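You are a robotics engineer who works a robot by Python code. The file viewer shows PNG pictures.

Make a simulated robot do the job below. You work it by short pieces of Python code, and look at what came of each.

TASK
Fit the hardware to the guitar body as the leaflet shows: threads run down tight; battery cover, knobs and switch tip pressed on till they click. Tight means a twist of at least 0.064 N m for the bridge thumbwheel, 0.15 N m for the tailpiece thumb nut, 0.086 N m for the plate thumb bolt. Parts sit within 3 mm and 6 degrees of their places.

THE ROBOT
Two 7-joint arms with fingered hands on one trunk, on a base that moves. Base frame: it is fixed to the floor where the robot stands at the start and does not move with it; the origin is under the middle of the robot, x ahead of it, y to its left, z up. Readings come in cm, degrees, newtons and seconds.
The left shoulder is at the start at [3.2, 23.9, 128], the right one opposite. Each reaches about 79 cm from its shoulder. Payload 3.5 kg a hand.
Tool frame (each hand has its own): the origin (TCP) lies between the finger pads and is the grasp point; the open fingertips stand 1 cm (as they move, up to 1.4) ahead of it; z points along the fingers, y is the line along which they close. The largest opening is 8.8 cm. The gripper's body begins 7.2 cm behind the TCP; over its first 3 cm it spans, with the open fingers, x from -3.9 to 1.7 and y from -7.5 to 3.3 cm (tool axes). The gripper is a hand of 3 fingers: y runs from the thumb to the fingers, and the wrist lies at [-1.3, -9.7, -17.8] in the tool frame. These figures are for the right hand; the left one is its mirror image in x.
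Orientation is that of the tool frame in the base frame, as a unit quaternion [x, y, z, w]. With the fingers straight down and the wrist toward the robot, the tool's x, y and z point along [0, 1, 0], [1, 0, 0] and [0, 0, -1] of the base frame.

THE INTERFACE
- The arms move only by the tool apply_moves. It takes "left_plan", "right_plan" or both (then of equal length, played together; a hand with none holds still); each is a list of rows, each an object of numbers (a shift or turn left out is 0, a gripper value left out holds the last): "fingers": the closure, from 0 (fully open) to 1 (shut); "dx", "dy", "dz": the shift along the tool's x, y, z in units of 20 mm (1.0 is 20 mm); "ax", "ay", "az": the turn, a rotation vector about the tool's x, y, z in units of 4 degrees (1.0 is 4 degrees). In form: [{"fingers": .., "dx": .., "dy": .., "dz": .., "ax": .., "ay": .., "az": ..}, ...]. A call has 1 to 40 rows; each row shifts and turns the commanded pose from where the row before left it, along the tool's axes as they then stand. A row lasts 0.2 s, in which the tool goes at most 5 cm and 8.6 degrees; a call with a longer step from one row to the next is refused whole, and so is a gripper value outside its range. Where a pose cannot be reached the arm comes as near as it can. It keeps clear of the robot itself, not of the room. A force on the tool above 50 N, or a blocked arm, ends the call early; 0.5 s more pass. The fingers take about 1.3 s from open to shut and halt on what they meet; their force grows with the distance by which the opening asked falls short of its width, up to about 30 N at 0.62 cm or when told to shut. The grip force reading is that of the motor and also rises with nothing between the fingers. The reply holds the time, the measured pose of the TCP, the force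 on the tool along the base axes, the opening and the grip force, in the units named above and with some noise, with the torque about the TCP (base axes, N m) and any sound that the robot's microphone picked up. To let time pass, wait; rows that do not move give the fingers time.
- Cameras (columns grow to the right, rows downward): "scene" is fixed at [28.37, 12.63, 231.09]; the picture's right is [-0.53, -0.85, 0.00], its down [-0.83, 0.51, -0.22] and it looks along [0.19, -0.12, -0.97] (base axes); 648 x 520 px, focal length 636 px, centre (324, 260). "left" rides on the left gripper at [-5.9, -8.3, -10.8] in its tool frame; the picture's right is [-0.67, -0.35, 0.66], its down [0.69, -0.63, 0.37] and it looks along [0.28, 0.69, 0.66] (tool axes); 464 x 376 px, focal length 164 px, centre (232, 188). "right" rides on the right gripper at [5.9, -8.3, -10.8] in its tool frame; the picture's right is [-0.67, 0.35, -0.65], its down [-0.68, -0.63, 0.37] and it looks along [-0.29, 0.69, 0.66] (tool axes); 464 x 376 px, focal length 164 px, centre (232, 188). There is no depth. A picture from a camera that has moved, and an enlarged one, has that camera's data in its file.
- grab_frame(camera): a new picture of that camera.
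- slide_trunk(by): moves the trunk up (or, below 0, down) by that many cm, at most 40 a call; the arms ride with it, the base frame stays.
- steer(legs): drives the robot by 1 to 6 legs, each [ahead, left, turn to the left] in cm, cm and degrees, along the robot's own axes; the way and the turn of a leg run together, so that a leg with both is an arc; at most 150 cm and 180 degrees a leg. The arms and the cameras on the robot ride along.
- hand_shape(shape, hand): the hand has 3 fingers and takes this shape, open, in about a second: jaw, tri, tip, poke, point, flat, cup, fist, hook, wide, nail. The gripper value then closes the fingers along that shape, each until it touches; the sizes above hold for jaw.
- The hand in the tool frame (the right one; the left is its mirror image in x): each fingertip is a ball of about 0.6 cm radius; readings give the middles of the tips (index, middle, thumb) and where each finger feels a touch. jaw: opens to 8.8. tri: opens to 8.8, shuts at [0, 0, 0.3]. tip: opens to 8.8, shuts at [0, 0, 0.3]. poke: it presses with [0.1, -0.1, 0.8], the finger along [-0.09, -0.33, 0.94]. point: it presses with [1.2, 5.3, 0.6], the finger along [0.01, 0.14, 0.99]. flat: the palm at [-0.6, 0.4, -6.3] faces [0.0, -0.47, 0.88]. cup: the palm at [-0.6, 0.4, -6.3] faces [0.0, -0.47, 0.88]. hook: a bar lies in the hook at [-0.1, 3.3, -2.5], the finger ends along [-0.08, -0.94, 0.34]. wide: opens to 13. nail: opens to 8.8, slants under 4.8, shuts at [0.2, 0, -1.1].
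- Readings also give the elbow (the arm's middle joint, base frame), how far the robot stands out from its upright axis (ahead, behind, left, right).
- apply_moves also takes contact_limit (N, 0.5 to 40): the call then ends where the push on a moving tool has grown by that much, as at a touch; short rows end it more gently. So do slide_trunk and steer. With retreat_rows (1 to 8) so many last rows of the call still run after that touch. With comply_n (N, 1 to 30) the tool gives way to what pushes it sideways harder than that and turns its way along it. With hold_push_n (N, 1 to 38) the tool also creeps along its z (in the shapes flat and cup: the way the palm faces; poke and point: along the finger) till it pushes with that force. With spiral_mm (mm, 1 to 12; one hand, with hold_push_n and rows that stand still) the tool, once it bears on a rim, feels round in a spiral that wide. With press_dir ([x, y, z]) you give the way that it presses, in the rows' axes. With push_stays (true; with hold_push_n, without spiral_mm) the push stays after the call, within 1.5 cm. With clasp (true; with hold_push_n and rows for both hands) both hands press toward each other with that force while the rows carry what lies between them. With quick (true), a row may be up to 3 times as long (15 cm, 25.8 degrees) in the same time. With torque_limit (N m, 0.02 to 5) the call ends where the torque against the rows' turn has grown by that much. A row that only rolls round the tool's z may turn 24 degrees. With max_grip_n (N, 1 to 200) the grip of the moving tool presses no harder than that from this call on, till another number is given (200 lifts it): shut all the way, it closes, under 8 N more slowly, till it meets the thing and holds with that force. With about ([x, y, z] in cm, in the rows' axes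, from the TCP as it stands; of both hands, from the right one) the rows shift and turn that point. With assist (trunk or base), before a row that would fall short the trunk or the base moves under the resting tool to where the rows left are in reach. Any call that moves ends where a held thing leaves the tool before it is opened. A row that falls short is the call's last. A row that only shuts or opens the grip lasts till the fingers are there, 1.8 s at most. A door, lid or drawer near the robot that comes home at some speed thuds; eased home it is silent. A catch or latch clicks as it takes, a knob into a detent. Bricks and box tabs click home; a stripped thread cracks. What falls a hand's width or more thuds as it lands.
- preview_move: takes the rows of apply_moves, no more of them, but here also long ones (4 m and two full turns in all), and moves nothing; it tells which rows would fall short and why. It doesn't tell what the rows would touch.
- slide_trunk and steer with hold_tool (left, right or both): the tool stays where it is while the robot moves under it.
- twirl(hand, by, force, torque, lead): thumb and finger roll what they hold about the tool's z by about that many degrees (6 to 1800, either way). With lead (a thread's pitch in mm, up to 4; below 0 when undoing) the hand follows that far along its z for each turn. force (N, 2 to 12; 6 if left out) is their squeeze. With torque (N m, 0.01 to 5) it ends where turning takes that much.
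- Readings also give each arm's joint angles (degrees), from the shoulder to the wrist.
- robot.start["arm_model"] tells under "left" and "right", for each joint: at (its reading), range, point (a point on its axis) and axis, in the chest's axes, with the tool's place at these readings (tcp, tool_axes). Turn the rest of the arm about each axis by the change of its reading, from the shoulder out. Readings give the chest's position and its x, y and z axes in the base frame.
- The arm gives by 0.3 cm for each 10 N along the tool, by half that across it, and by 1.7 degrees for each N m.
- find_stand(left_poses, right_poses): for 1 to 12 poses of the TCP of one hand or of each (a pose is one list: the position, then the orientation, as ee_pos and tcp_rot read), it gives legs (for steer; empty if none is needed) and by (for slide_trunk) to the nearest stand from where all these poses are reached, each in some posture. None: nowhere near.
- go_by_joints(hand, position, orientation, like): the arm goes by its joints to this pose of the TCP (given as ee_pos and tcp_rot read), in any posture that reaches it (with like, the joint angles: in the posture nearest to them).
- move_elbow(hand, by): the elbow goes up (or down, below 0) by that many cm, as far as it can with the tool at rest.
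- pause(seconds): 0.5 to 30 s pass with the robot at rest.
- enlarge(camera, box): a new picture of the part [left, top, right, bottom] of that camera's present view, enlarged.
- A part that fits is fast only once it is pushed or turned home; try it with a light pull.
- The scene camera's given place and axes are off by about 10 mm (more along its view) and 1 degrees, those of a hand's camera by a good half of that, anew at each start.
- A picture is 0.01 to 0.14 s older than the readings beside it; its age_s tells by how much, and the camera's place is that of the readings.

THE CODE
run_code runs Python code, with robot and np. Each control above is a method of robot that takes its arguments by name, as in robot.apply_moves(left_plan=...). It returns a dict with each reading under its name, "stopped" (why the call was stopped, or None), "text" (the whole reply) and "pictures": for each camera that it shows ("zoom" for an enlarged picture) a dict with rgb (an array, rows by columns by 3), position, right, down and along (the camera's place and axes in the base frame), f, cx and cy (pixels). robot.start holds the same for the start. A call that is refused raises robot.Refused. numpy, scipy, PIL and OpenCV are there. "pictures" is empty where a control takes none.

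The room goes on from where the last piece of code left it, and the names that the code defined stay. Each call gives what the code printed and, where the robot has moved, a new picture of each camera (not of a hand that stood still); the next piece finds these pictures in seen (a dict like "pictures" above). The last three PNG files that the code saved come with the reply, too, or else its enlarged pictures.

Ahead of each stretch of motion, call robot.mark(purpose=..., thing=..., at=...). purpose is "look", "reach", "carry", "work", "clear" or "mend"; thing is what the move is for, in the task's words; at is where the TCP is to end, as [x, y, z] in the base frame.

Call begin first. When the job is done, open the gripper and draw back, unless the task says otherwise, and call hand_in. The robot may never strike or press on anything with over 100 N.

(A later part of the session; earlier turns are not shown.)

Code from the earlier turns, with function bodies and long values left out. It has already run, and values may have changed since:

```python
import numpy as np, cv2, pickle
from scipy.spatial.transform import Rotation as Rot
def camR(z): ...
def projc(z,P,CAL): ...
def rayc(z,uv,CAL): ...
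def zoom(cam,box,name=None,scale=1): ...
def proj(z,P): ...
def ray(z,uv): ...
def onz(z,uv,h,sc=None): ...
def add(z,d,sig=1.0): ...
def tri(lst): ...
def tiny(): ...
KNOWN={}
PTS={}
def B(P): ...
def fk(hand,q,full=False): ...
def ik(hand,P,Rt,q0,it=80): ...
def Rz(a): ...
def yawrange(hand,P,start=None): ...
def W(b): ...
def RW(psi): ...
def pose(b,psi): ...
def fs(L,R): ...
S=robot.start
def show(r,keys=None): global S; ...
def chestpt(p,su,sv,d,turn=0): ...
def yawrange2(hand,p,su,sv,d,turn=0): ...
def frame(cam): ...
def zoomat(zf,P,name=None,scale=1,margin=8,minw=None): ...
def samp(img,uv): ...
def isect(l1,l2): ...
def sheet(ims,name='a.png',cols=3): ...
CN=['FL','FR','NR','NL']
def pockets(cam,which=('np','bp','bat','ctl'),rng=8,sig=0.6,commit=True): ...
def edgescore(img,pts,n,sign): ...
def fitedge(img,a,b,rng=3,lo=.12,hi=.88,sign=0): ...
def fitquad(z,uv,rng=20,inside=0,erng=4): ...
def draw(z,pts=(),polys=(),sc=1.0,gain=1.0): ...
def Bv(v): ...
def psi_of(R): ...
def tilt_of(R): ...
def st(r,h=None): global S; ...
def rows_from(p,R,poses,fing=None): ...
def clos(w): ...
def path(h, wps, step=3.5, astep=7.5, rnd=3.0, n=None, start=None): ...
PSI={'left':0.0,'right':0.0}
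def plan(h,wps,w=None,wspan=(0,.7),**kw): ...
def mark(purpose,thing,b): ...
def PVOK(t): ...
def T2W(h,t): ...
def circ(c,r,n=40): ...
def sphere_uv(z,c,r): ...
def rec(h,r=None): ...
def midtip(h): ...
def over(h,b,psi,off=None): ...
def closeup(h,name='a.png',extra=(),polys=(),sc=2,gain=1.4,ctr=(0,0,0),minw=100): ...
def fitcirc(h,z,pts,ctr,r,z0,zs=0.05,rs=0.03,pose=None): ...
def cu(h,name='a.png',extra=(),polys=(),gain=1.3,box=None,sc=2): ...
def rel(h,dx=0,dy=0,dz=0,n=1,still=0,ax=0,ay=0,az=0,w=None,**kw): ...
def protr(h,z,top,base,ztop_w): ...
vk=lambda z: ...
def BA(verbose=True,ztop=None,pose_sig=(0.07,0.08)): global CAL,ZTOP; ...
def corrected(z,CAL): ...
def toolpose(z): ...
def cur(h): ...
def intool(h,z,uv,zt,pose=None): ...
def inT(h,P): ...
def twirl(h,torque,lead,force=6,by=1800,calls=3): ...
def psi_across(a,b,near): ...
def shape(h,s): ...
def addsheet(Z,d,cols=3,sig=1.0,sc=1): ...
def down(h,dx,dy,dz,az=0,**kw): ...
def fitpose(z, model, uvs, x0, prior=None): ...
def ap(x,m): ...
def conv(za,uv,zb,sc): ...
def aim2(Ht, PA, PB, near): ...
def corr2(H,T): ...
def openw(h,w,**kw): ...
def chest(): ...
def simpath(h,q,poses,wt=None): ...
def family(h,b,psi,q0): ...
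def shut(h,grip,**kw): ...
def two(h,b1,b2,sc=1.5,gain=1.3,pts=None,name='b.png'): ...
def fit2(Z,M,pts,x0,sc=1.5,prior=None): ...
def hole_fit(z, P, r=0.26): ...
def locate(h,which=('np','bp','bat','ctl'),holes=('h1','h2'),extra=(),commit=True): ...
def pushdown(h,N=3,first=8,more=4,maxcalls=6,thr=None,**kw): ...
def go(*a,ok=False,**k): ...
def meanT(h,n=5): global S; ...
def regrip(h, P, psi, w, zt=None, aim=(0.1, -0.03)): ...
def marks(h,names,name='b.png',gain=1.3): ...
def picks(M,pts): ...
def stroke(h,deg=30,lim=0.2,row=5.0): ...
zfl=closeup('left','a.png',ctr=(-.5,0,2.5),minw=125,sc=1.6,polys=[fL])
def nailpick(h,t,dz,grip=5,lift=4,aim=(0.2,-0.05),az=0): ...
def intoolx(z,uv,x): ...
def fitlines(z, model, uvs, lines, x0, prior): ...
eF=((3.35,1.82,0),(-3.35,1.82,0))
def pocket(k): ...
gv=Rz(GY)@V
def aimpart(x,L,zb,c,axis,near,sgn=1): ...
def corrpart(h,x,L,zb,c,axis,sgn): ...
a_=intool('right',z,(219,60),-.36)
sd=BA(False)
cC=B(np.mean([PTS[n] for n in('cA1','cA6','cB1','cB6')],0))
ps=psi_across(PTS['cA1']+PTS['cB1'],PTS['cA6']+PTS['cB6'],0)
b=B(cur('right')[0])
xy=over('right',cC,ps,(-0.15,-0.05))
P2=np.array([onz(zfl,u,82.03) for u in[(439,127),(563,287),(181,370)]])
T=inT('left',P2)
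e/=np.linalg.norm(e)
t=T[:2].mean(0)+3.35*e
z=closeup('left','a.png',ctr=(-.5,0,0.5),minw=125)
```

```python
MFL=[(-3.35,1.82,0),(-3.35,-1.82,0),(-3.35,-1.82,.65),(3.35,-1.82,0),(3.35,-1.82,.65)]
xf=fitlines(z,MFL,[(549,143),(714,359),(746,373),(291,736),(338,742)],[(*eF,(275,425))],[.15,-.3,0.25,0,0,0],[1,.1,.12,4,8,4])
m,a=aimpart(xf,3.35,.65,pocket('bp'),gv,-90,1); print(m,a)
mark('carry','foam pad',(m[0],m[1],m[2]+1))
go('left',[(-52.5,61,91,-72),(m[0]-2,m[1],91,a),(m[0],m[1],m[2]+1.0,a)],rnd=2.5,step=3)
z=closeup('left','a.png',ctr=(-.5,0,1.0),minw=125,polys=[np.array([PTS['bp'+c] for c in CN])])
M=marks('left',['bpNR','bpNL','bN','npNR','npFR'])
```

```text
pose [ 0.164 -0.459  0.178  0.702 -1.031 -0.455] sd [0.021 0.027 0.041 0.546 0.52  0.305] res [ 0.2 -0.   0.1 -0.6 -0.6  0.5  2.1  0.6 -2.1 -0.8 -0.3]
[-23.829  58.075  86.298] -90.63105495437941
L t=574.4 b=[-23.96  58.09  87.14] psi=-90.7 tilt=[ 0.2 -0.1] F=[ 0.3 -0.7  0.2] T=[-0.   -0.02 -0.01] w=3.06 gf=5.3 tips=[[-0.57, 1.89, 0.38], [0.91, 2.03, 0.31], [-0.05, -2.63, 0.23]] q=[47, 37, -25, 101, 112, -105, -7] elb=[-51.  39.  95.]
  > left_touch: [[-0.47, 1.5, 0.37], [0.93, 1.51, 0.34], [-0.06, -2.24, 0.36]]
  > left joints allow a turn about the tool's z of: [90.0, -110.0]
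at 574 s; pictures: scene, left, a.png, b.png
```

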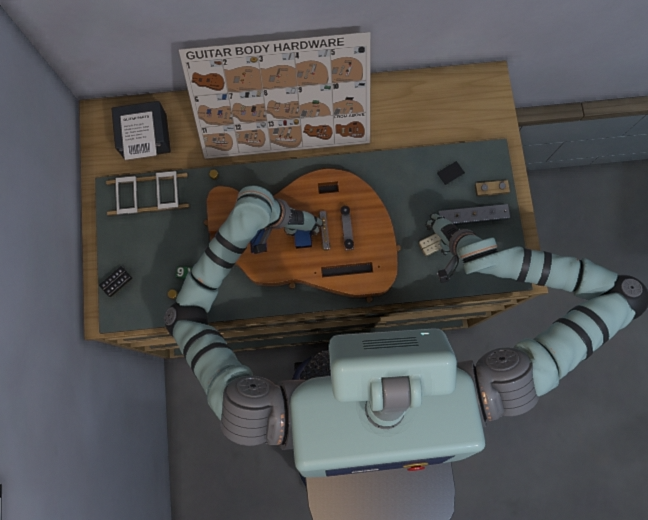

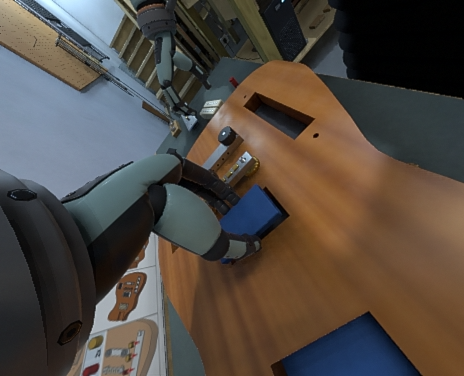

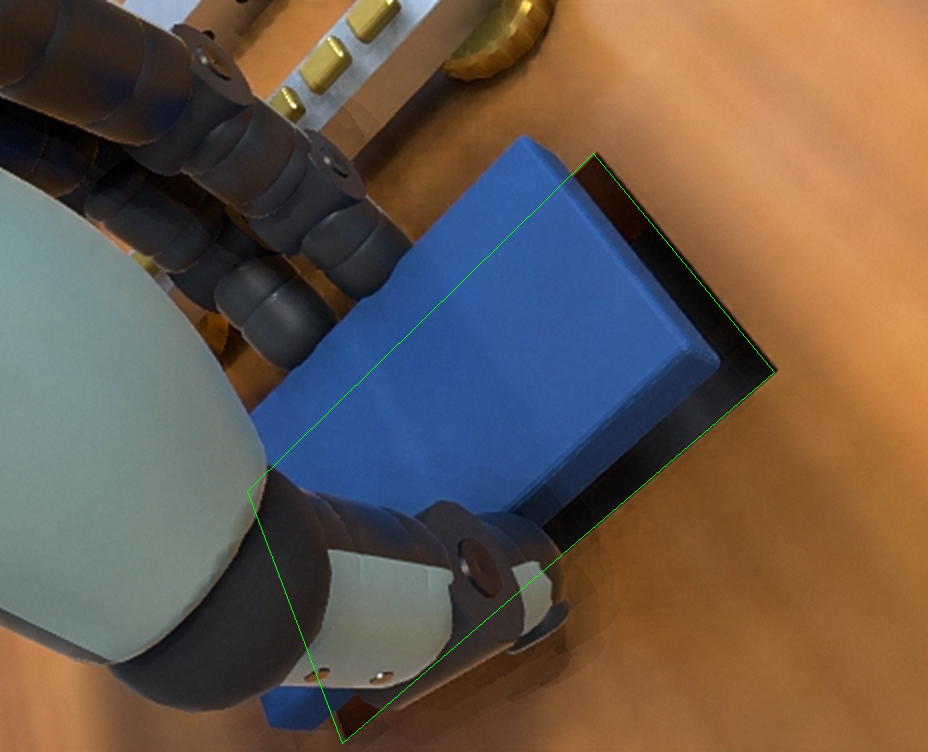

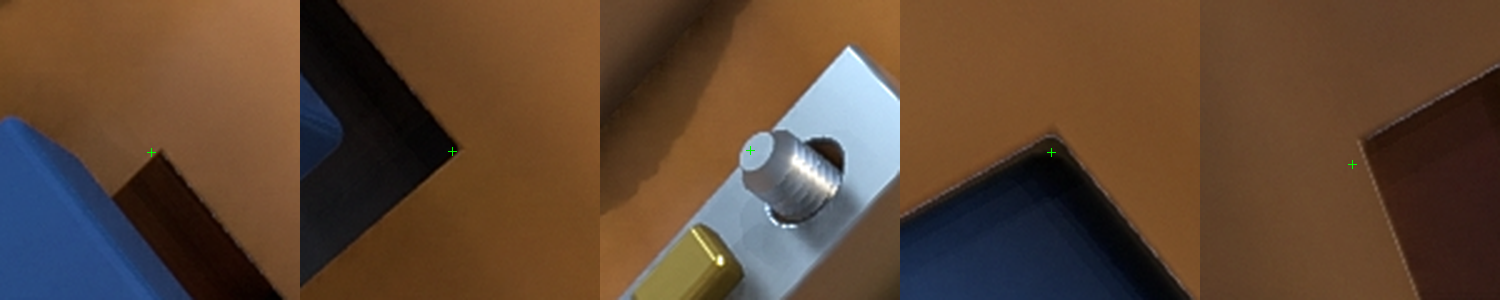

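```python
locate('left',which=('ctl',),extra=picks(M,[(160,149),(462,149),(756,150),(1055,130),(1361,139)]))
xf=fitlines(z,MFL,[(523,133),(689,348),(721,361),(265,725),(312,731)],[(*eF,(250,414))],[.15,-.35,0.25,0,0,0],[1,.03,.12,4,8,4])
d,az=corrpart('left',xf,3.35,.65,pocket('bp'),gv,1)
assert np.abs(d[:2]).max()<.6 and abs(az)<3
down('left',d[0],d[1],d[2]-0.25,az=az)
pushdown('left',1.5,first=5,more=3,maxcalls=2)
z=closeup('left','a.png',ctr=(-.5,0,0.8),minw=125,sc=1.5)
```

```text
locate left 11 corr [-0.077  0.011 -0.076 -0.019  0.03  -0.014] res {'bpNR': 0.5, 'bpNL': 1.2, 'bN': 1.5, 'npNR': 1.1, 'npFR': 1.2, 'ctlFL': 0.7, 'ctlFR': 0.6, 'ctlNR': 0.2, 'ctlNL': 0.8, 'h1': 0.7, 'h2': 0.3}
pose [ 0.195 -0.402  0.23   0.342 -0.175 -0.895] sd [0.018 0.021 0.033 0.544 0.477 0.285] res [ 0.3  0.6  0.2 -1.  -1.1  0.6  2.4  0.3 -2.1 -1.1  0.1]
corr [-0.088  0.108  0.875] 0.40935528891660056
L t=575.1 b=[-23.78  58.14  86.6 ] psi=-91.1 tilt=[ 0.1 -0.2] F=[-0.1 -0.4  0.3] T=[ 0.01 -0.03 -0.02] w=3.03 gf=4.8 tips=[[-0.57, 1.89, 0.38], [0.91, 2.03, 0.31], [0.01, -2.66, 0.31]] q=[47, 37, -25, 101, 112, -104, -8] elb=[-51.  38.  95.]
  > left_touch: [[-0.49, 1.51, 0.41], [0.9, 1.44, 0.3], [-0.04, -2.19, 0.25]]
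  > left joints allow a turn about the tool's z of: [230.0, -130.0]
L t=576.2 b=[-23.87  58.17  86.45] psi=-91.2 tilt=[ 0.2 -0.2] F=[ 0.7 -0.8  3.3] T=[-0.05 -0.03  0.02] w=3.03 gf=5.2 tips=[[-0.57, 1.89, 0.38], [0.91, 2.03, 0.31], [0.01, -2.66, 0.31]] q=[47, 37, -25, 101, 112, -104, -8] elb=[-51.  39.  94.]
  > left_mean force: [0.03, -0.18, 0.71]
  > left_touch: [[-0.67, 1.63, 0.59], [0.89, 1.48, 0.27], [-0.04, -2.21, 0.26]]
  > right_mean force: [0.21, -0.05, -0.19]
  > left joints allow a turn about the tool's z of: [230.0, -130.0]
at 576 s; pictures: scene, left, a.png
```

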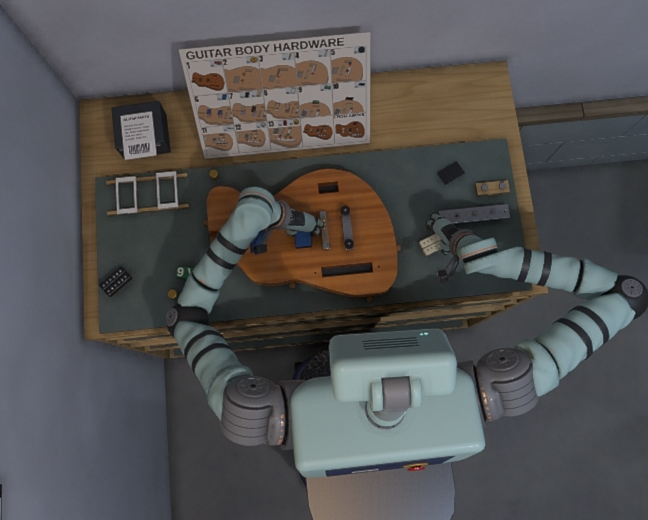

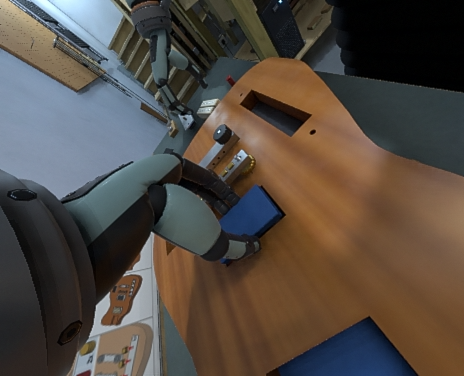

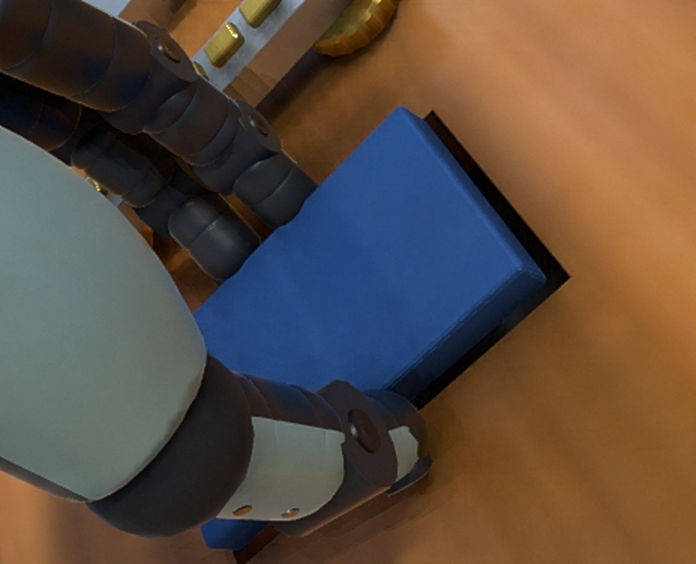

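```python
a1=intool('left',z,(433,109),1.0); a2=intool('left',z,(570,276),1.0); print(a1,a2,(a1+a2)/2, ap(xf,[(-3.35,0,.65)]))
dy=((a1+a2)/2)[1]-ap(xf,[(-3.35,0,.65)])[0,1]; print(dy)
if abs(dy)>0.08: rel('left',dy=dy,dz=-0.03)
mark('clear','foam pad',(-23.9,58.2,90))
openw('left',4.3)
z=closeup('left','a.png',ctr=(-.5,0,0.8),minw=125,sc=1.3,gain=1.8)
```

```text
[-3.351  1.534  1.   ] [-3.406 -2.35   1.   ] [-3.378 -0.408  1.   ] [[-3.156 -0.354  0.87 ]]
-0.054241778090486414
L t=577.7 b=[-23.89  58.13  86.44] psi=-91.0 tilt=[ 0.1 -0.2] F=[-3.7  0.7  2.2] T=[-0.01 -0.02  0.04] w=4.5 gf=1.0 tips=[[-0.52, 2.95, 0.35], [0.88, 2.5, 0.3], [0.04, -2.95, 0.31]] q=[47, 37, -25, 101, 112, -104, -8] elb=[-51.  39.  94.]
  > left_mean force: [0.56, 1.22, 2.8]
  > left_touch: [[-0.75, 3.15, 1.0], [0.98, 4.25, -0.46], [-0.23, -3.43, 0.98]]
  > right_mean force: [0.0, 0.04, 0.14]
  > left joints allow a turn about the tool's z of: [230.0, -130.0]
at 578 s; pictures: scene, left, a.png
```

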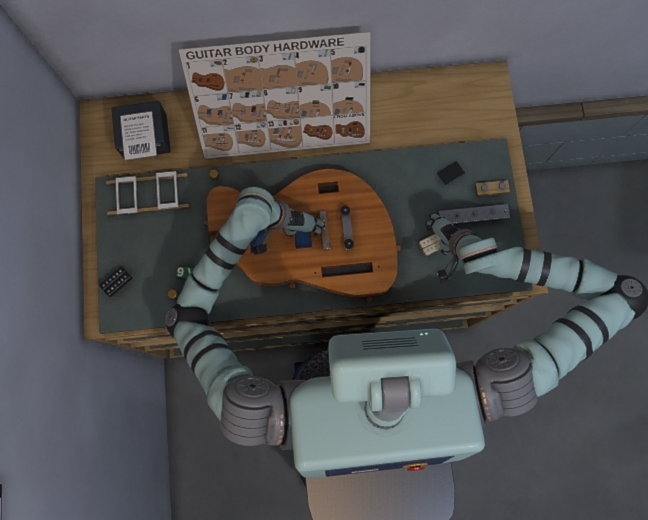

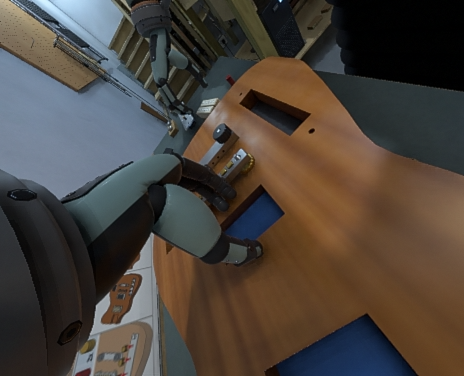

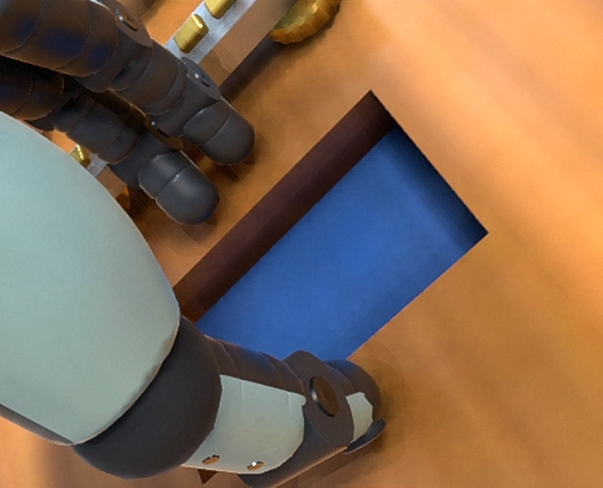

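```python
a_=intool('left',z,(371,90),1.0); e=[np.linalg.norm(intool('left',z,(398,123),q)[:2]-a_[:2]) for q in np.linspace(1,3.5,51)]; print('depth',np.linspace(1,3.5,51)[np.argmin(e)]-1.0,min(e))
zk=zoom('scene',[90,255,150,303],None,1.5); draw(zk,sc=1.5,gain=1.8).save('c.png')
KNOWN['kA1']=KNOWN['kB1']=KNOWN['kB4']=KNOWN['kA5']=(np.array([0,0,83.4]),np.array([1e3,1e3,0.08])); sd=BA(False)
for n in('kA1','kA5','kB1','kB4'): print(n,B(PTS[n]))
ax_=(PTS['kA5']-PTS['kA1'])+(PTS['kB4']-PTS['kB1']); ax_[2]=0; ax_/=np.linalg.norm(ax_)
cK=B((PTS['kA1']+PTS['kB1'])/2+ax_*2.57); ps=psi_across(np.zeros(3),ax_,30); print(cK,ps)
print('pick'); F=family('left',(cK[0],cK[1],83.3),ps,np.array(S['left_joint angles']))
poses,_=path('left',[(-24.3,58.1,88,-91),(-26,58,91.5,-88),(cK[0]+3,cK[1],91.5,ps-5),(cK[0],cK[1],86,ps)])
for x_ in simpath('left',np.array(S['left_joint angles']),poses)[::3]: print(np.round(x_[0]),x_[1],np.round(x_[2]),np.round(x_[3]))
```

```text
depth 1.2999999999999998 0.24006804179300678
kA1 [-67.192  52.591  83.43 ]
kA5 [-70.451  50.136  83.405]
kB1 [-68.343  54.105  83.423]
kB4 [-70.788  52.268  83.407]
[-69.821  51.803  83.426] 36.96548754489007
pick
[112.  35. 144. 107. -30. -56. -94.] elb [-44.  48. 120.] wr [-65.  43. 101.] margin 3
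[107.  29. 140. 107. -27. -62. -86.] elb [-42.  49. 118.] wr [-65.  43. 101.] margin 7
[103.  24. 135. 108. -24. -68. -77.] elb [-41.  49. 115.] wr [-65.  43. 101.] margin 12
[ 98.  19. 129. 108. -20. -74. -69.] elb [-39.  50. 112.] wr [-65.  43. 101.] margin 18
[ 92.  15. 124. 108. -16. -80. -60.] elb [-38.  49. 108.] wr [-65.  43. 101.] margin 23
[ 87.  11. 118. 108. -11. -86. -52.] elb [-37.  49. 105.] wr [-65.  43. 101.] margin 29
[ 81.   8. 112. 108.  -6. -91. -44.] elb [-37.  48. 102.] wr [-65.  43. 101.] margin 31
[ 75.   6. 106. 109.  -1. -96. -36.] elb [-36.  46.  99.] wr [-65.  43. 101.] margin 29
[  69.    5.   99.  109.    4. -100.  -28.] elb [-37.  45.  96.] wr [-65.  43. 101.] margin 28
[  62.    4.   93.  109.   10. -104.  -20.] elb [-37.  43.  94.] wr [-65.  43. 101.] margin 27
[  56.    4.   86.  109.   15. -108.  -12.] elb [-38.  41.  91.] wr [-65.  43. 101.] margin 27
[  50.    5.   79.  109.   21. -111.   -4.] elb [-39.  38.  89.] wr [-65.  43. 101.] margin 28
[  43.    7.   73.  109.   27. -113.    5.] elb [-41.  36.  88.] wr [-65.  43. 101.] margin 30
[  37.    9.   66.  108.   33. -114.   13.] elb [-43.  33.  86.] wr [-65.  43. 101.] margin 32
[  30.   13.   59.  108.   38. -115.   21.] elb [-45.  30.  85.] wr [-65.  43. 101.] margin 36
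[  24.   17.   53.  108.   44. -114.   29.] elb [-47.  27.  85.] wr [-65.  43. 101.] margin 36
[  18.   23.   47.  108.   49. -112.   36.] elb [-50.  25.  85.] wr [-65.  43. 101.] margin 36
[  12.   29.   40.  107.   53. -109.   43.] elb [-53.  22.  86.] wr [-65.  43. 101.] margin 37
[   7.   36.   35.  107.   57. -104.   50.] elb [-56.  19.  88.] wr [-65.  43. 101.] margin 37
[  2.  44.  29. 107.  60. -98.  56.] elb [-59.  17.  91.] wr [-65.  43. 101.] margin 37
[ -2.  52.  24. 106.  62. -91.  61.] elb [-62.  16.  94.] wr [-65.  43. 101.] margin 38
[ -6.  61.  19. 106.  63. -84.  66.] elb [-64.  15.  98.] wr [-65.  43. 101.] margin 38
[-10.  69.  15. 106.  64. -76.  71.] elb [-66.  15. 102.] wr [-65.  43. 101.] margin 38
[-13.  78.  10. 106.  64. -68.  76.] elb [-67.  15. 106.] wr [-65.  43. 101.] margin 38
[-16.  87.   5. 106.  64. -60.  81.] elb [-67.  16. 110.] wr [-65.  43. 101.] margin 38
[-17.  95.  -0. 105.  62. -52.  87.] elb [-67.  18. 114.] wr [-65.  43. 101.] margin 39
[-15. 101.  -8. 106.  61. -46.  92.] elb [-67.  19. 117.] wr [-65.  43. 101.] margin 38
[ -9. 105. -17. 106.  59. -42.  95.] elb [-67.  20. 118.] wr [-65.  43. 101.] margin 38
[  0. 107. -27. 107.  58. -41.  97.] elb [-66.  21. 119.] wr [-65.  43. 101.] margin 37
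[  9. 108. -37. 107.  57. -40.  98.] elb [-66.  21. 119.] wr [-65.  43. 101.] margin 37
[ 19. 108. -47. 108.  56. -39.  99.] elb [-66.  21. 120.] wr [-65.  43. 101.] margin 36
[ 28. 109. -57. 108.  55. -39. 100.] elb [-66.  21. 120.] wr [-65.  43. 101.] margin 36
[ 38. 109. -67. 108.  54. -39. 100.] elb [-66.  22. 120.] wr [-65.  43. 101.] margin 36
[ 48. 109. -77. 109.  54. -38. 100.] elb [-66.  22. 120.] wr [-65.  43. 101.] margin 35
[ 57. 109. -88. 109.  53. -38. 101.] elb [-66.  22. 120.] wr [-65.  43. 101.] margin 35
[ 67. 109. -98. 109.  52. -38. 101.] elb [-66.  22. 120.] wr [-65.  43. 101.] margin 35
[  77.  109. -108.  109.   51.  -38.  101.] elb [-66.  22. 120.] wr [-65.  43. 101.] margin 35
[  87.  109. -118.  108.   50.  -37.  102.] elb [-66.  22. 120.] wr [-65.  43. 101.] margin 29
[  96.  109. -128.  108.   50.  -37.  102.] elb [-66.  22. 121.] wr [-65.  43. 101.] margin 19
[ 106.  108. -138.  107.   49.  -37.  103.] elb [-66.  22. 121.] wr [-65.  43. 101.] margin 9
[ 112.  108. -145.  107.   48.  -36.  103.] elb [-66.  23. 121.] wr [-65.  43. 101.] margin 2
[  49.   39.  -26.  102.  114. -105.   -7.] True [-51.  39.  95.] [-34.  60. 106.]
[  42.   50.  -17.  113.  113. -101.    6.] True [-57.  35.  97.] [-41.  56. 109.]
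[ 28.  59.  -6. 120. 105. -94.  18.] True [-62.  29.  98.] [-47.  51. 109.]
[ 14.  64.   6. 123.  97. -90.  30.] True [-64.  23.  99.] [-52.  47. 109.]
[  2.  66.  17. 123.  89. -89.  44.] True [-65.  19. 100.] [-56.  44. 109.]
[ -4.  66.  25. 120.  82. -92.  58.] True [-65.  16. 101.] [-60.  43. 109.]
[ -6.  64.  25. 112.  73. -93.  69.] True [-65.  15. 100.] [-64.  43. 107.]
at 578 s; pictures: c.png
```

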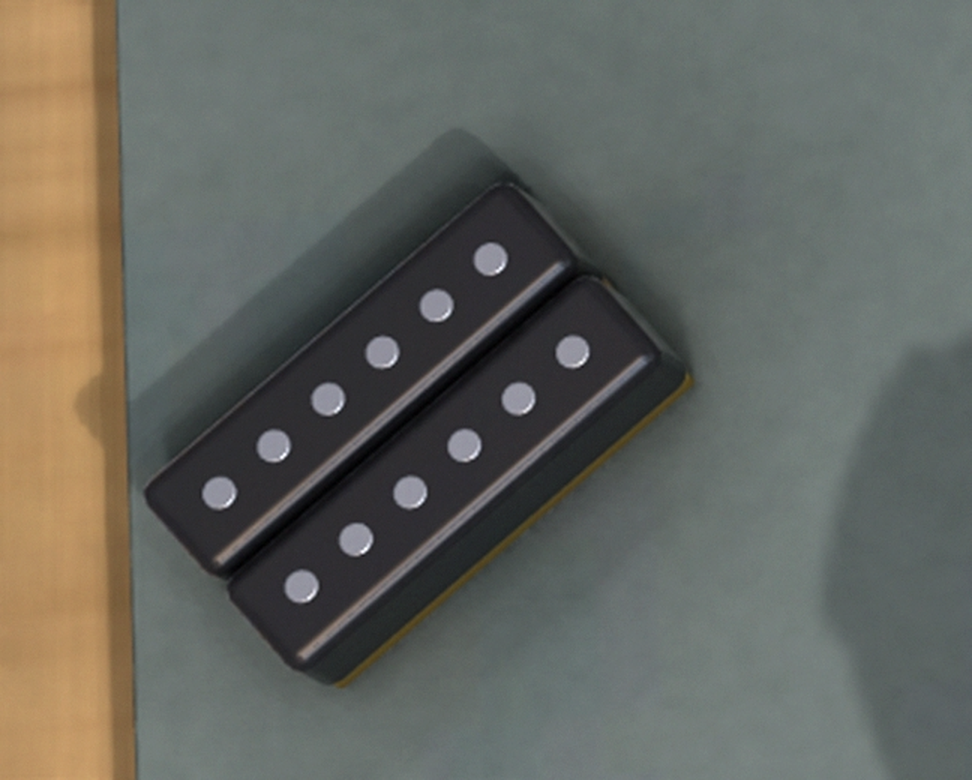

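```python
add(zk,dict(kA1=(572,351),kA5=(356,539),kA6=(302,585),kB1=(490,258),kB4=(328,398),kB6=(219,493)),0.7); KNOWN['kA6']=KNOWN['kB6']=KNOWN['kA1']
PSI['left']=-91
xy=over('left',cK,ps,(0.15,-0.05))
mark('reach','black pickup',(*xy,86.2))
go('left',[(-24.4,58.1,87.8,-91),(-26,58,91.5,-88),(xy[0]+3,xy[1],91.5,ps-5),(*xy,88.5,ps),(*xy,86.2,ps)],w=5.2,wspan=(.3,.8),rnd=1.5)
zc_=closeup('right','a.png',ctr=(.5,0,2.5),minw=110,extra=[PTS[n] for n in('cA1','cA6','cB1','cB6')])
zk_=closeup('left','b.png',ctr=(-.5,0,2.5),minw=110,extra=[PTS[n] for n in('kA1','kB1','kB4','kA5')],gain=1.8)
```

```text
L t=583.3 b=[-69.67  51.85  86.18] psi=37.1 tilt=[-0.1  0.2] F=[ 0.6  0.5 -0.1] T=[0.01 0.02 0.01] w=5.15 gf=0.0 tips=[[-0.51, 3.12, 0.44], [0.91, 3.12, 0.28], [0.05, -3.13, 0.3]] q=[-5, 61, 23, 108, 67, -89, 67] elb=[-64.  15.  98.]
  > left joints allow a turn about the tool's z of: [150.0, -60.0]
at 583 s; pictures: scene, left, a.png, b.png
```

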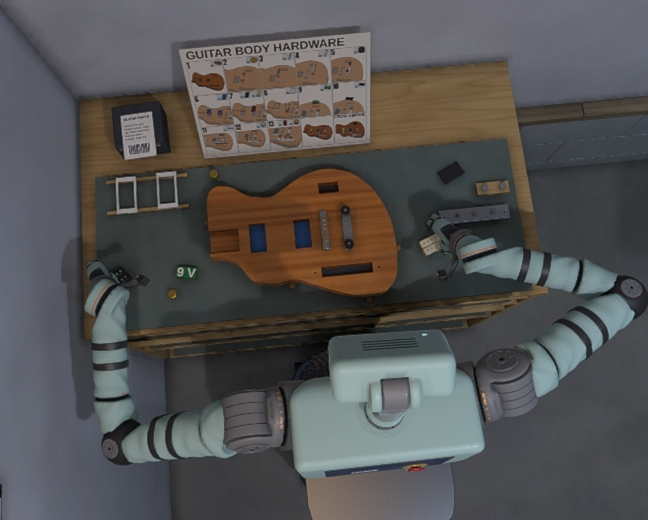

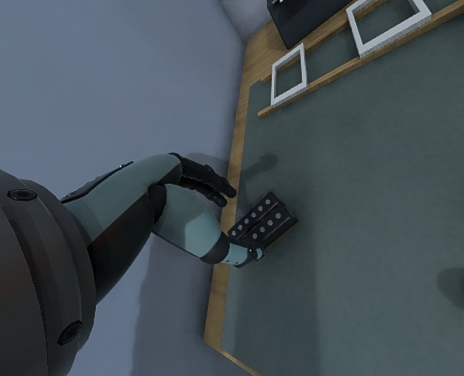

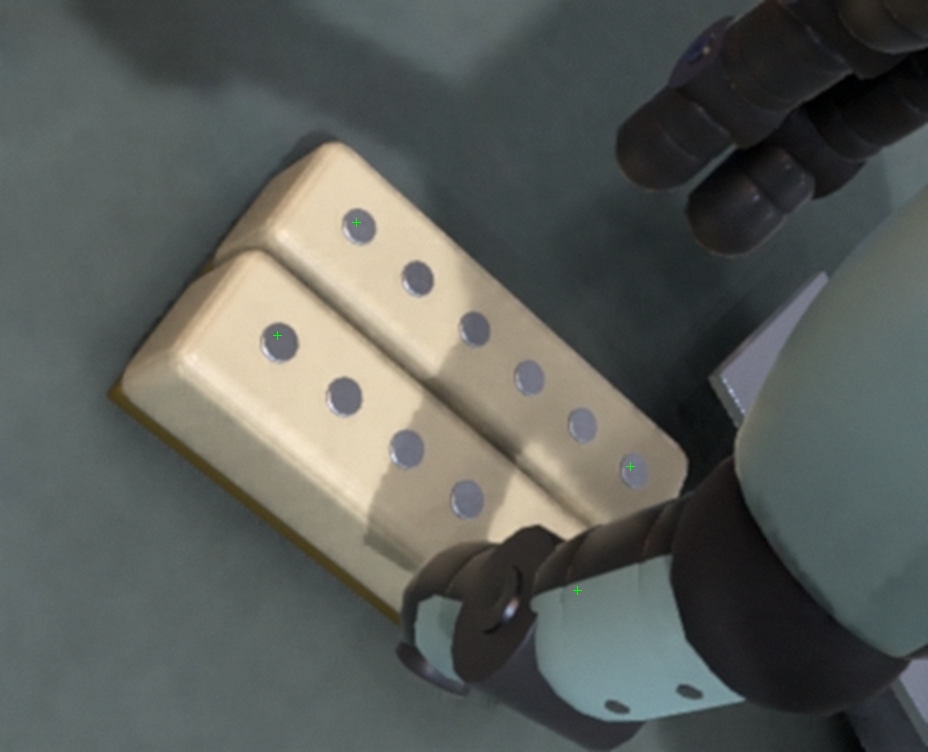

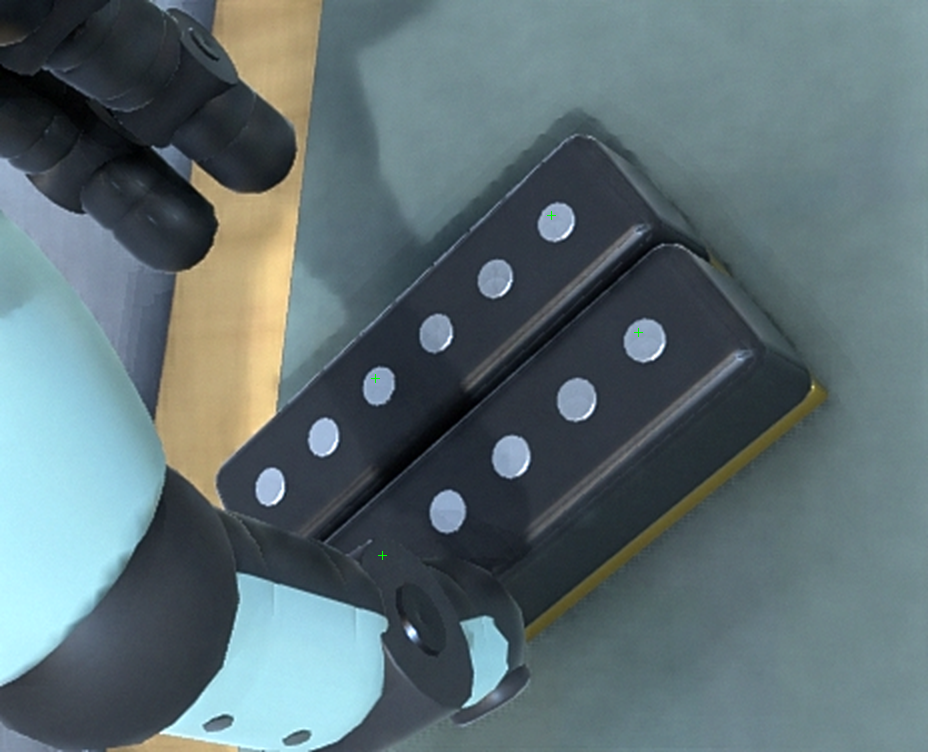

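```python
def poles(sx): return [(sx*(2.575-1.03*i),.95,0) for i in range(6)]+[(sx*(2.575-1.03*i),-.95,0) for i in range(4)]
xc=fitpose(zc_,poles(1),[(359,227),(418,278),(475,329),(529,378),(582,425),(634,470),(280,342),(344,396),(407,449),(467,499)],[0,0,2.9,0,0,0],[1,1,.3,.3,.3,5])
xk=fitpose(zk_,poles(-1),[(556,221),(495,278),(435,332),(379,385),(323,437),(269,486),(644,340),(576,399),(511,456),(448,511)],[0,0,2.8,0,0,0],[1,1,.3,.3,.3,5])
def inpart(x,P): return Rot.from_rotvec(np.radians(x[3:])).inv().apply(np.asarray(P)-x[:3])
for hgt in (2.0,2.1): print(hgt,inpart(xc,intool('right',zc_,(107,394),xc[2]+hgt)),inpart(xc,intool('right',zc_,(397,623),xc[2]+hgt)),inpart(xk,intool('left',zk_,(828,393),xk[2]+hgt)),inpart(xk,intool('left',zk_,(528,643),xk[2]+hgt)))
mark('reach','cream pickup',(7.3,53.4,83.3))
down('right',xc[0]+0.15,xc[1]+0.1,xc[2]+0.12,az=xc[5])
shut('right',12)
mark('carry','cream pickup',(7.3,53.4,86))
rel('right',dz=-2.7,n=3)
z=closeup('right','a.png',ctr=(.5,0,0.5),minw=120)
```

```text
pose [-0.027 -0.011  2.998 -0.093  0.139 -0.065] sd [0.025 0.037 0.061 0.28  0.268 0.231] res [-0.3  0.  -0.4  0.5 -0.4  0.2  0.1 -0.   0.3  0.1  0.2  0.4 -0.2 -0.1  0.3 -0.1  0.1 -0.5  0.3 -0.3]
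pose [ 0.163 -0.022  2.834 -0.108 -0.057  0.031] sd [0.021 0.034 0.055 0.278 0.265 0.221] res [ 0.3  0.1  0.1 -0.   0.4  0.4 -0.3  0.3  0.  -0.1  0.2  0.1  0.2 -0.3  0.  -0.2 -0.4 -0.1 -0.6 -0.1]
2.0 [ 3.445 -1.843  2.005] [-1.371 -1.874  1.994] [-3.436 -1.849  2.   ] [ 1.326 -1.912  1.995]
2.1 [ 3.427 -1.802  2.105] [-1.418 -1.832  2.094] [-3.421 -1.808  2.1  ] [ 1.371 -1.871  2.095]
R t=584.4 b=[ 7.2  53.46 83.15] psi=20.5 tilt=[0.5 0.1] F=[-0.5  0.1  0.1] T=[ 0.   -0.01  0.01] w=5.24 gf=0.1 tips=[[0.5, 3.18, 0.28], [-0.9, 3.21, 0.33], [0.04, -3.33, 0.31]] q=[45, 74, -55, 134, 55, -71, 79] elb=[ 37.  32. 106.]
  > right joints allow a turn about the tool's z of: [60.0, -290.0]
R t=586.1 b=[ 7.21 53.46 83.15] psi=20.4 tilt=[0.5 0.1] F=[ 0.1 -0.   0.8] T=[-0.03 -0.01 -0.01] w=3.14 gf=11.8 tips=[[0.52, 2.15, 0.41], [-0.88, 2.2, 0.24], [-0.08, -2.43, 0.32]] q=[45, 74, -55, 134, 55, -71, 79] elb=[ 37.  32. 106.]
  > left_mean force: [0.09, 0.09, 0.02]
  > right_mean force: [-0.03, -0.3, 0.03]
  > right_touch: [[0.56, 1.77, 0.29], [-0.91, 1.86, 0.26], [-0.04, -2.03, 0.19]]
  > right joints allow a turn about the tool's z of: [60.0, -290.0]
R t=587.2 b=[ 7.11 53.38 85.91] psi=20.6 tilt=[0.5 0.1] F=[ 0.4 -0.6 -1.4] T=[-0.07  0.   -0.04] w=3.14 gf=11.8 tips=[[0.52, 2.15, 0.41], [-0.88, 2.2, 0.24], [-0.08, -2.43, 0.32]] q=[48, 76, -53, 136, 61, -73, 79] elb=[ 38.  33. 108.]
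  > right_touch: [[0.51, 1.8, 0.24], [-0.87, 1.75, 0.3], [-0.03, -2.02, 0.31]]
  > right joints allow a turn about the tool's z of: [50.0, -290.0]
at 587 s; pictures: scene, right, a.png
```

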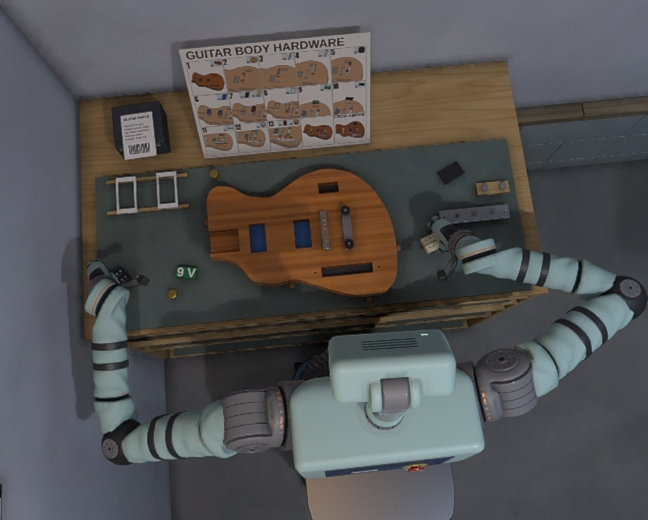

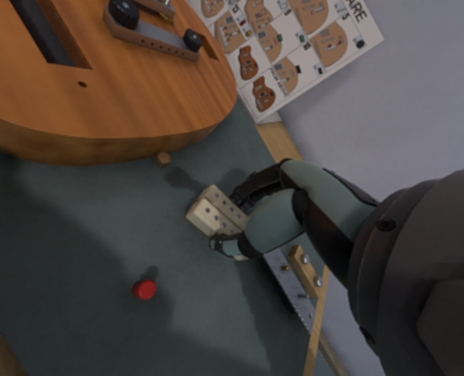

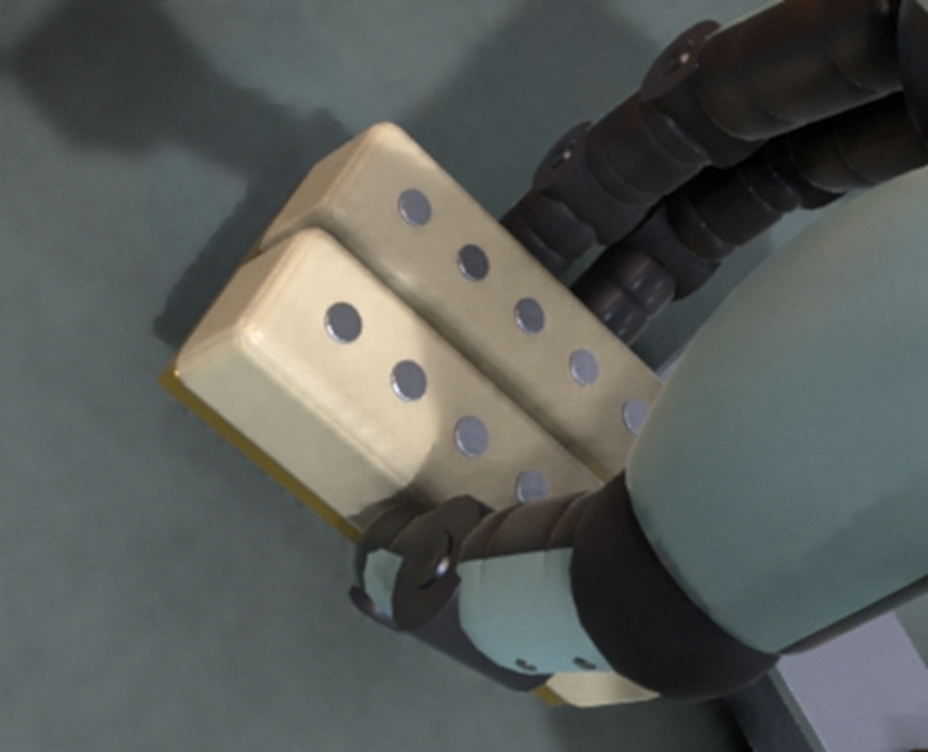

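```python
PM=poles(1); MP_=[PM[i] for i in(0,1,2,3,6,7,8)]+[(3.445,-1.843,2.0)]
xc=fitpose(z,MP_,[(414,207),(473,262),(529,315),(584,367),(343,322),(408,381),(471,436),(158,379)],[-.1,-.12,-.2,0,0,0],[1,.05,.15,3,3,5])
m,a=aimpart(xc,3.45,2.0,pocket('np'),gv,90,-1); print(m,a)
mark('carry','cream pickup',(m[0],m[1],m[2]+.8))
go('right',[(6,53.6,92.5,25),(m[0]+3,m[1],92.5,a-3),(m[0],m[1],m[2]+.8,a)],rnd=3)
z=closeup('right','a.png',ctr=(.5,0,1.2),minw=120,polys=[np.array([PTS['np'+c] for c in CN])])
M=marks('right',['npNL','npNR','bpNL','bpFL'])
```

```text
pose [-0.114 -0.1   -0.188 -0.647  0.077 -0.232] sd [0.017 0.029 0.039 0.616 0.581 0.366] res [-0.1 -0.1 -0.2  0.1  0.2  0.3  0.1 -0.1 -0.2  0.2  0.2 -0.3  0.2  0.  -0.3 -0.2]
[-35.057  58.138  87.266] 89.59781445214489
R t=591.8 b=[-34.99  58.36  88.36] psi=89.3 tilt=[-0.4  0. ] F=[ 0.6 -0.4 -1.2] T=[-0.02  0.   -0.01] w=3.15 gf=12.2 tips=[[0.52, 2.15, 0.41], [-0.88, 2.2, 0.24], [0.13, -2.41, 0.33]] q=[85, 2, -59, 59, 98, -70, -3] elb=[  1.  47. 105.]
  > right_touch: [[0.49, 1.82, 0.32], [-0.95, 1.75, 0.27], [0.01, -2.06, 0.29]]
  > right joints allow a turn about the tool's z of: [100.0, -30.0]
at 592 s; pictures: scene, right, a.png, b.png
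```

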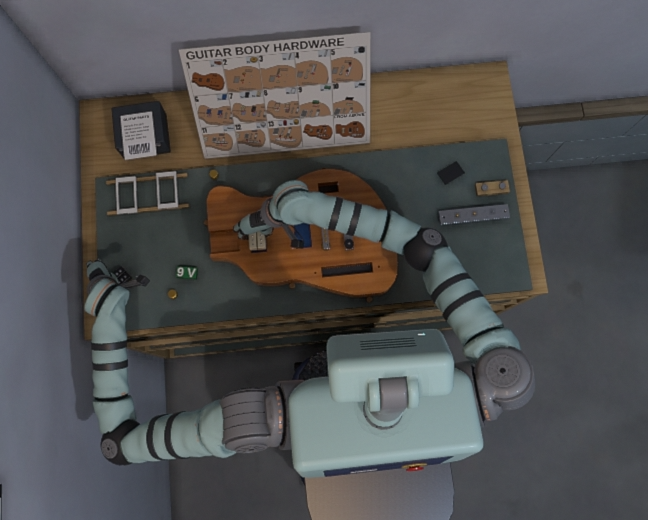

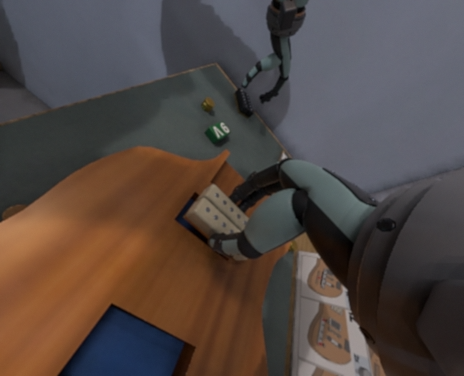

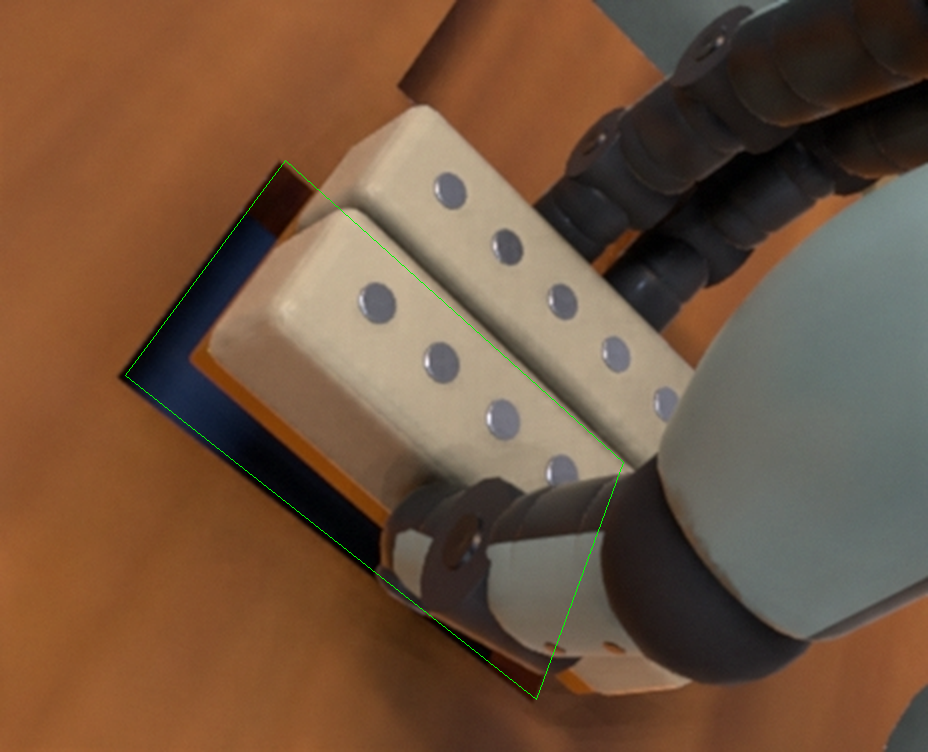

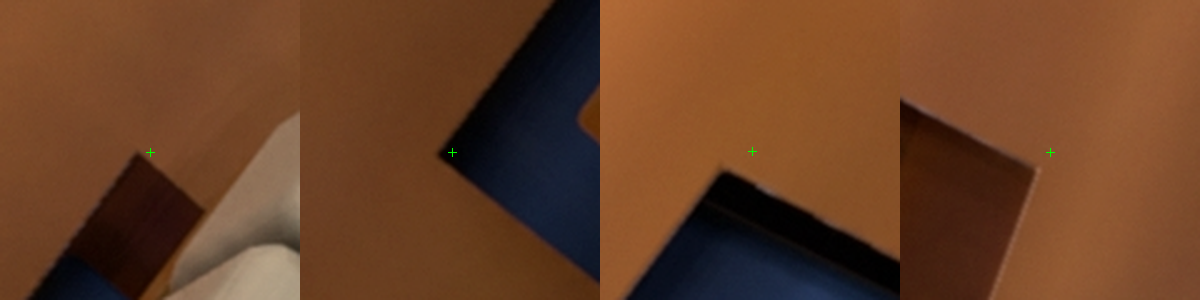

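```python
zz_=dict(z); ex_=picks(M,[(137,151),(437,155),(721,166),(1041,169)])+[('npFR',zz_,np.array((534,701))/2)]
locate('right',which=(),holes=(),extra=ex_)
xc=fitpose(z,MP_,[(450,191),(508,247),(563,301),(616,354),(377,303),(441,362),(503,419),(189,358)],[-.1,-.12,-.2,0,0,0],[1,.05,.1,3,3,5])
d,az=corrpart('right',xc,3.45,2.0,pocket('np'),gv,-1)
assert np.abs(d[:2]).max()<.6 and abs(az)<3
mark('carry','cream pickup',(-35.05,58.15,86.45))
down('right',d[0],d[1],d[2]-0.2,az=az)
pushdown('right',3,first=9,more=3,maxcalls=3)
z=closeup('right','a.png',ctr=(.5,0,1.0),minw=120,sc=1.6)
```

```text
locate right 5 corr [0.05  0.023 0.103 0.007 0.028 0.074] res {'npNL': 0.8, 'npNR': 0.6, 'bpNL': 0.8, 'bpFL': 1.3, 'npFR': 0.8}
pose [-0.092 -0.114 -0.202 -0.086  0.501  0.875] sd [0.017 0.028 0.038 0.611 0.575 0.364] res [-0.5 -0.4 -0.5 -0.1 -0.1  0.2  0.3  0.1 -0.1 -0.1  0.2  0.2  0.3  0.4  0.4 -0.4]
corr [ 0.271 -0.006  1.07 ] -1.4643854206108813
R t=592.7 b=[-35.07  58.01  87.48] psi=90.8 tilt=[-0.3 -0.1] F=[ 0.2  0.1 -1.3] T=[-0.02  0.02 -0.02] w=3.06 gf=11.7 tips=[[0.52, 2.15, 0.41], [-0.88, 2.2, 0.24], [-0.09, -2.37, 0.28]] q=[84, 1, -59, 59, 99, -70, -5] elb=[  1.  47. 104.]
  > right_touch: [[0.46, 1.75, 0.22], [-0.87, 1.82, 0.26], [-0.03, -1.99, 0.32]]
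  > right joints allow a turn about the tool's z of: [100.0, -30.0]
R t=595.7 b=[-35.01  58.05  86.49] psi=90.8 tilt=[-0.1 -0.2] F=[-0.   0.3  2. ] T=[-0.02 -0.08 -0.02] w=3.08 gf=12.2 tips=[[0.52, 2.15, 0.41], [-0.88, 2.2, 0.24], [-0.09, -2.37, 0.28]] q=[83, 1, -59, 58, 98, -69, -6] elb=[  0.  46. 104.]
  > left_mean force: [-0.12, 0.35, 0.11]
  > right_mean force: [0.88, 1.36, 1.62]
  > right_touch: [[0.45, 1.79, 0.39], [-0.88, 1.75, 0.28], [0.07, -2.25, 0.48]]
  > right joints allow a turn about the tool's z of: [100.0, -20.0]
at 596 s; pictures: scene, right, a.png
```

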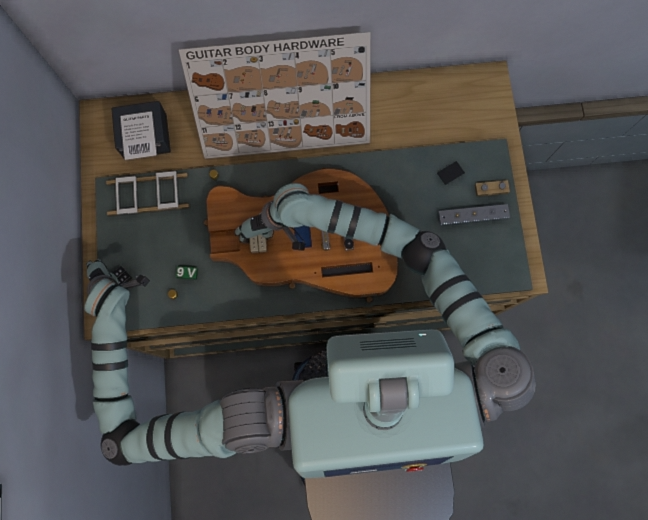

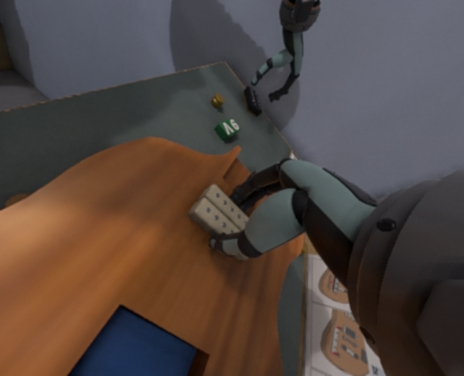

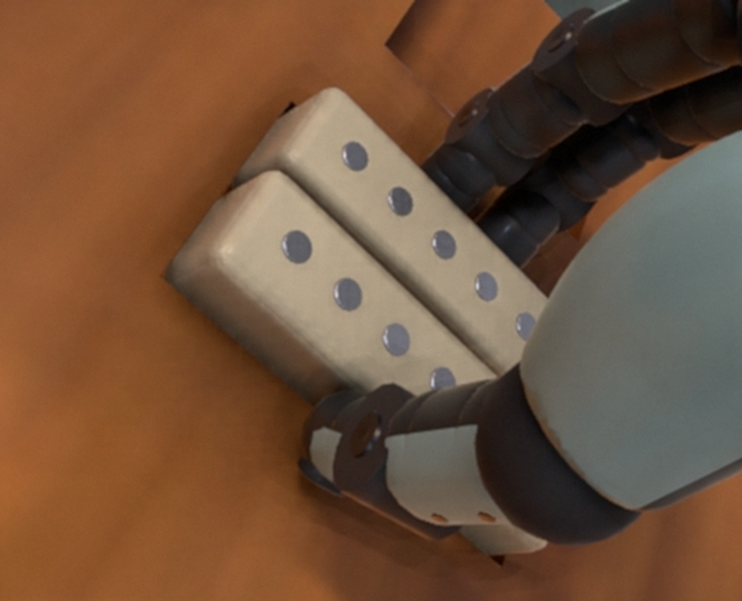

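```python
mark('clear','cream pickup',(-35,58.1,90.5))
openw('right',4.4)
z=closeup('right','a.png',ctr=(.5,0,1.0),minw=120,sc=1.6)
```

```text
R t=597.3 b=[-35.03  58.23  86.66] psi=90.6 tilt=[-0.4 -0.1] F=[-0.   0.3  0. ] T=[0.03 0.01 0.  ] w=4.4 gf=0.1 tips=[[0.52, 2.76, 0.34], [-0.89, 2.8, 0.33], [-0.03, -2.9, 0.34]] q=[83, 1, -59, 58, 98, -69, -6] elb=[  0.  46. 104.]
  > left_mean force: [0.0, -0.04, -0.13]
  > right_mean force: [0.2, -0.15, 0.11]
  > right joints allow a turn about the tool's z of: [100.0, -20.0]
at 597 s; pictures: scene, right, a.png
```

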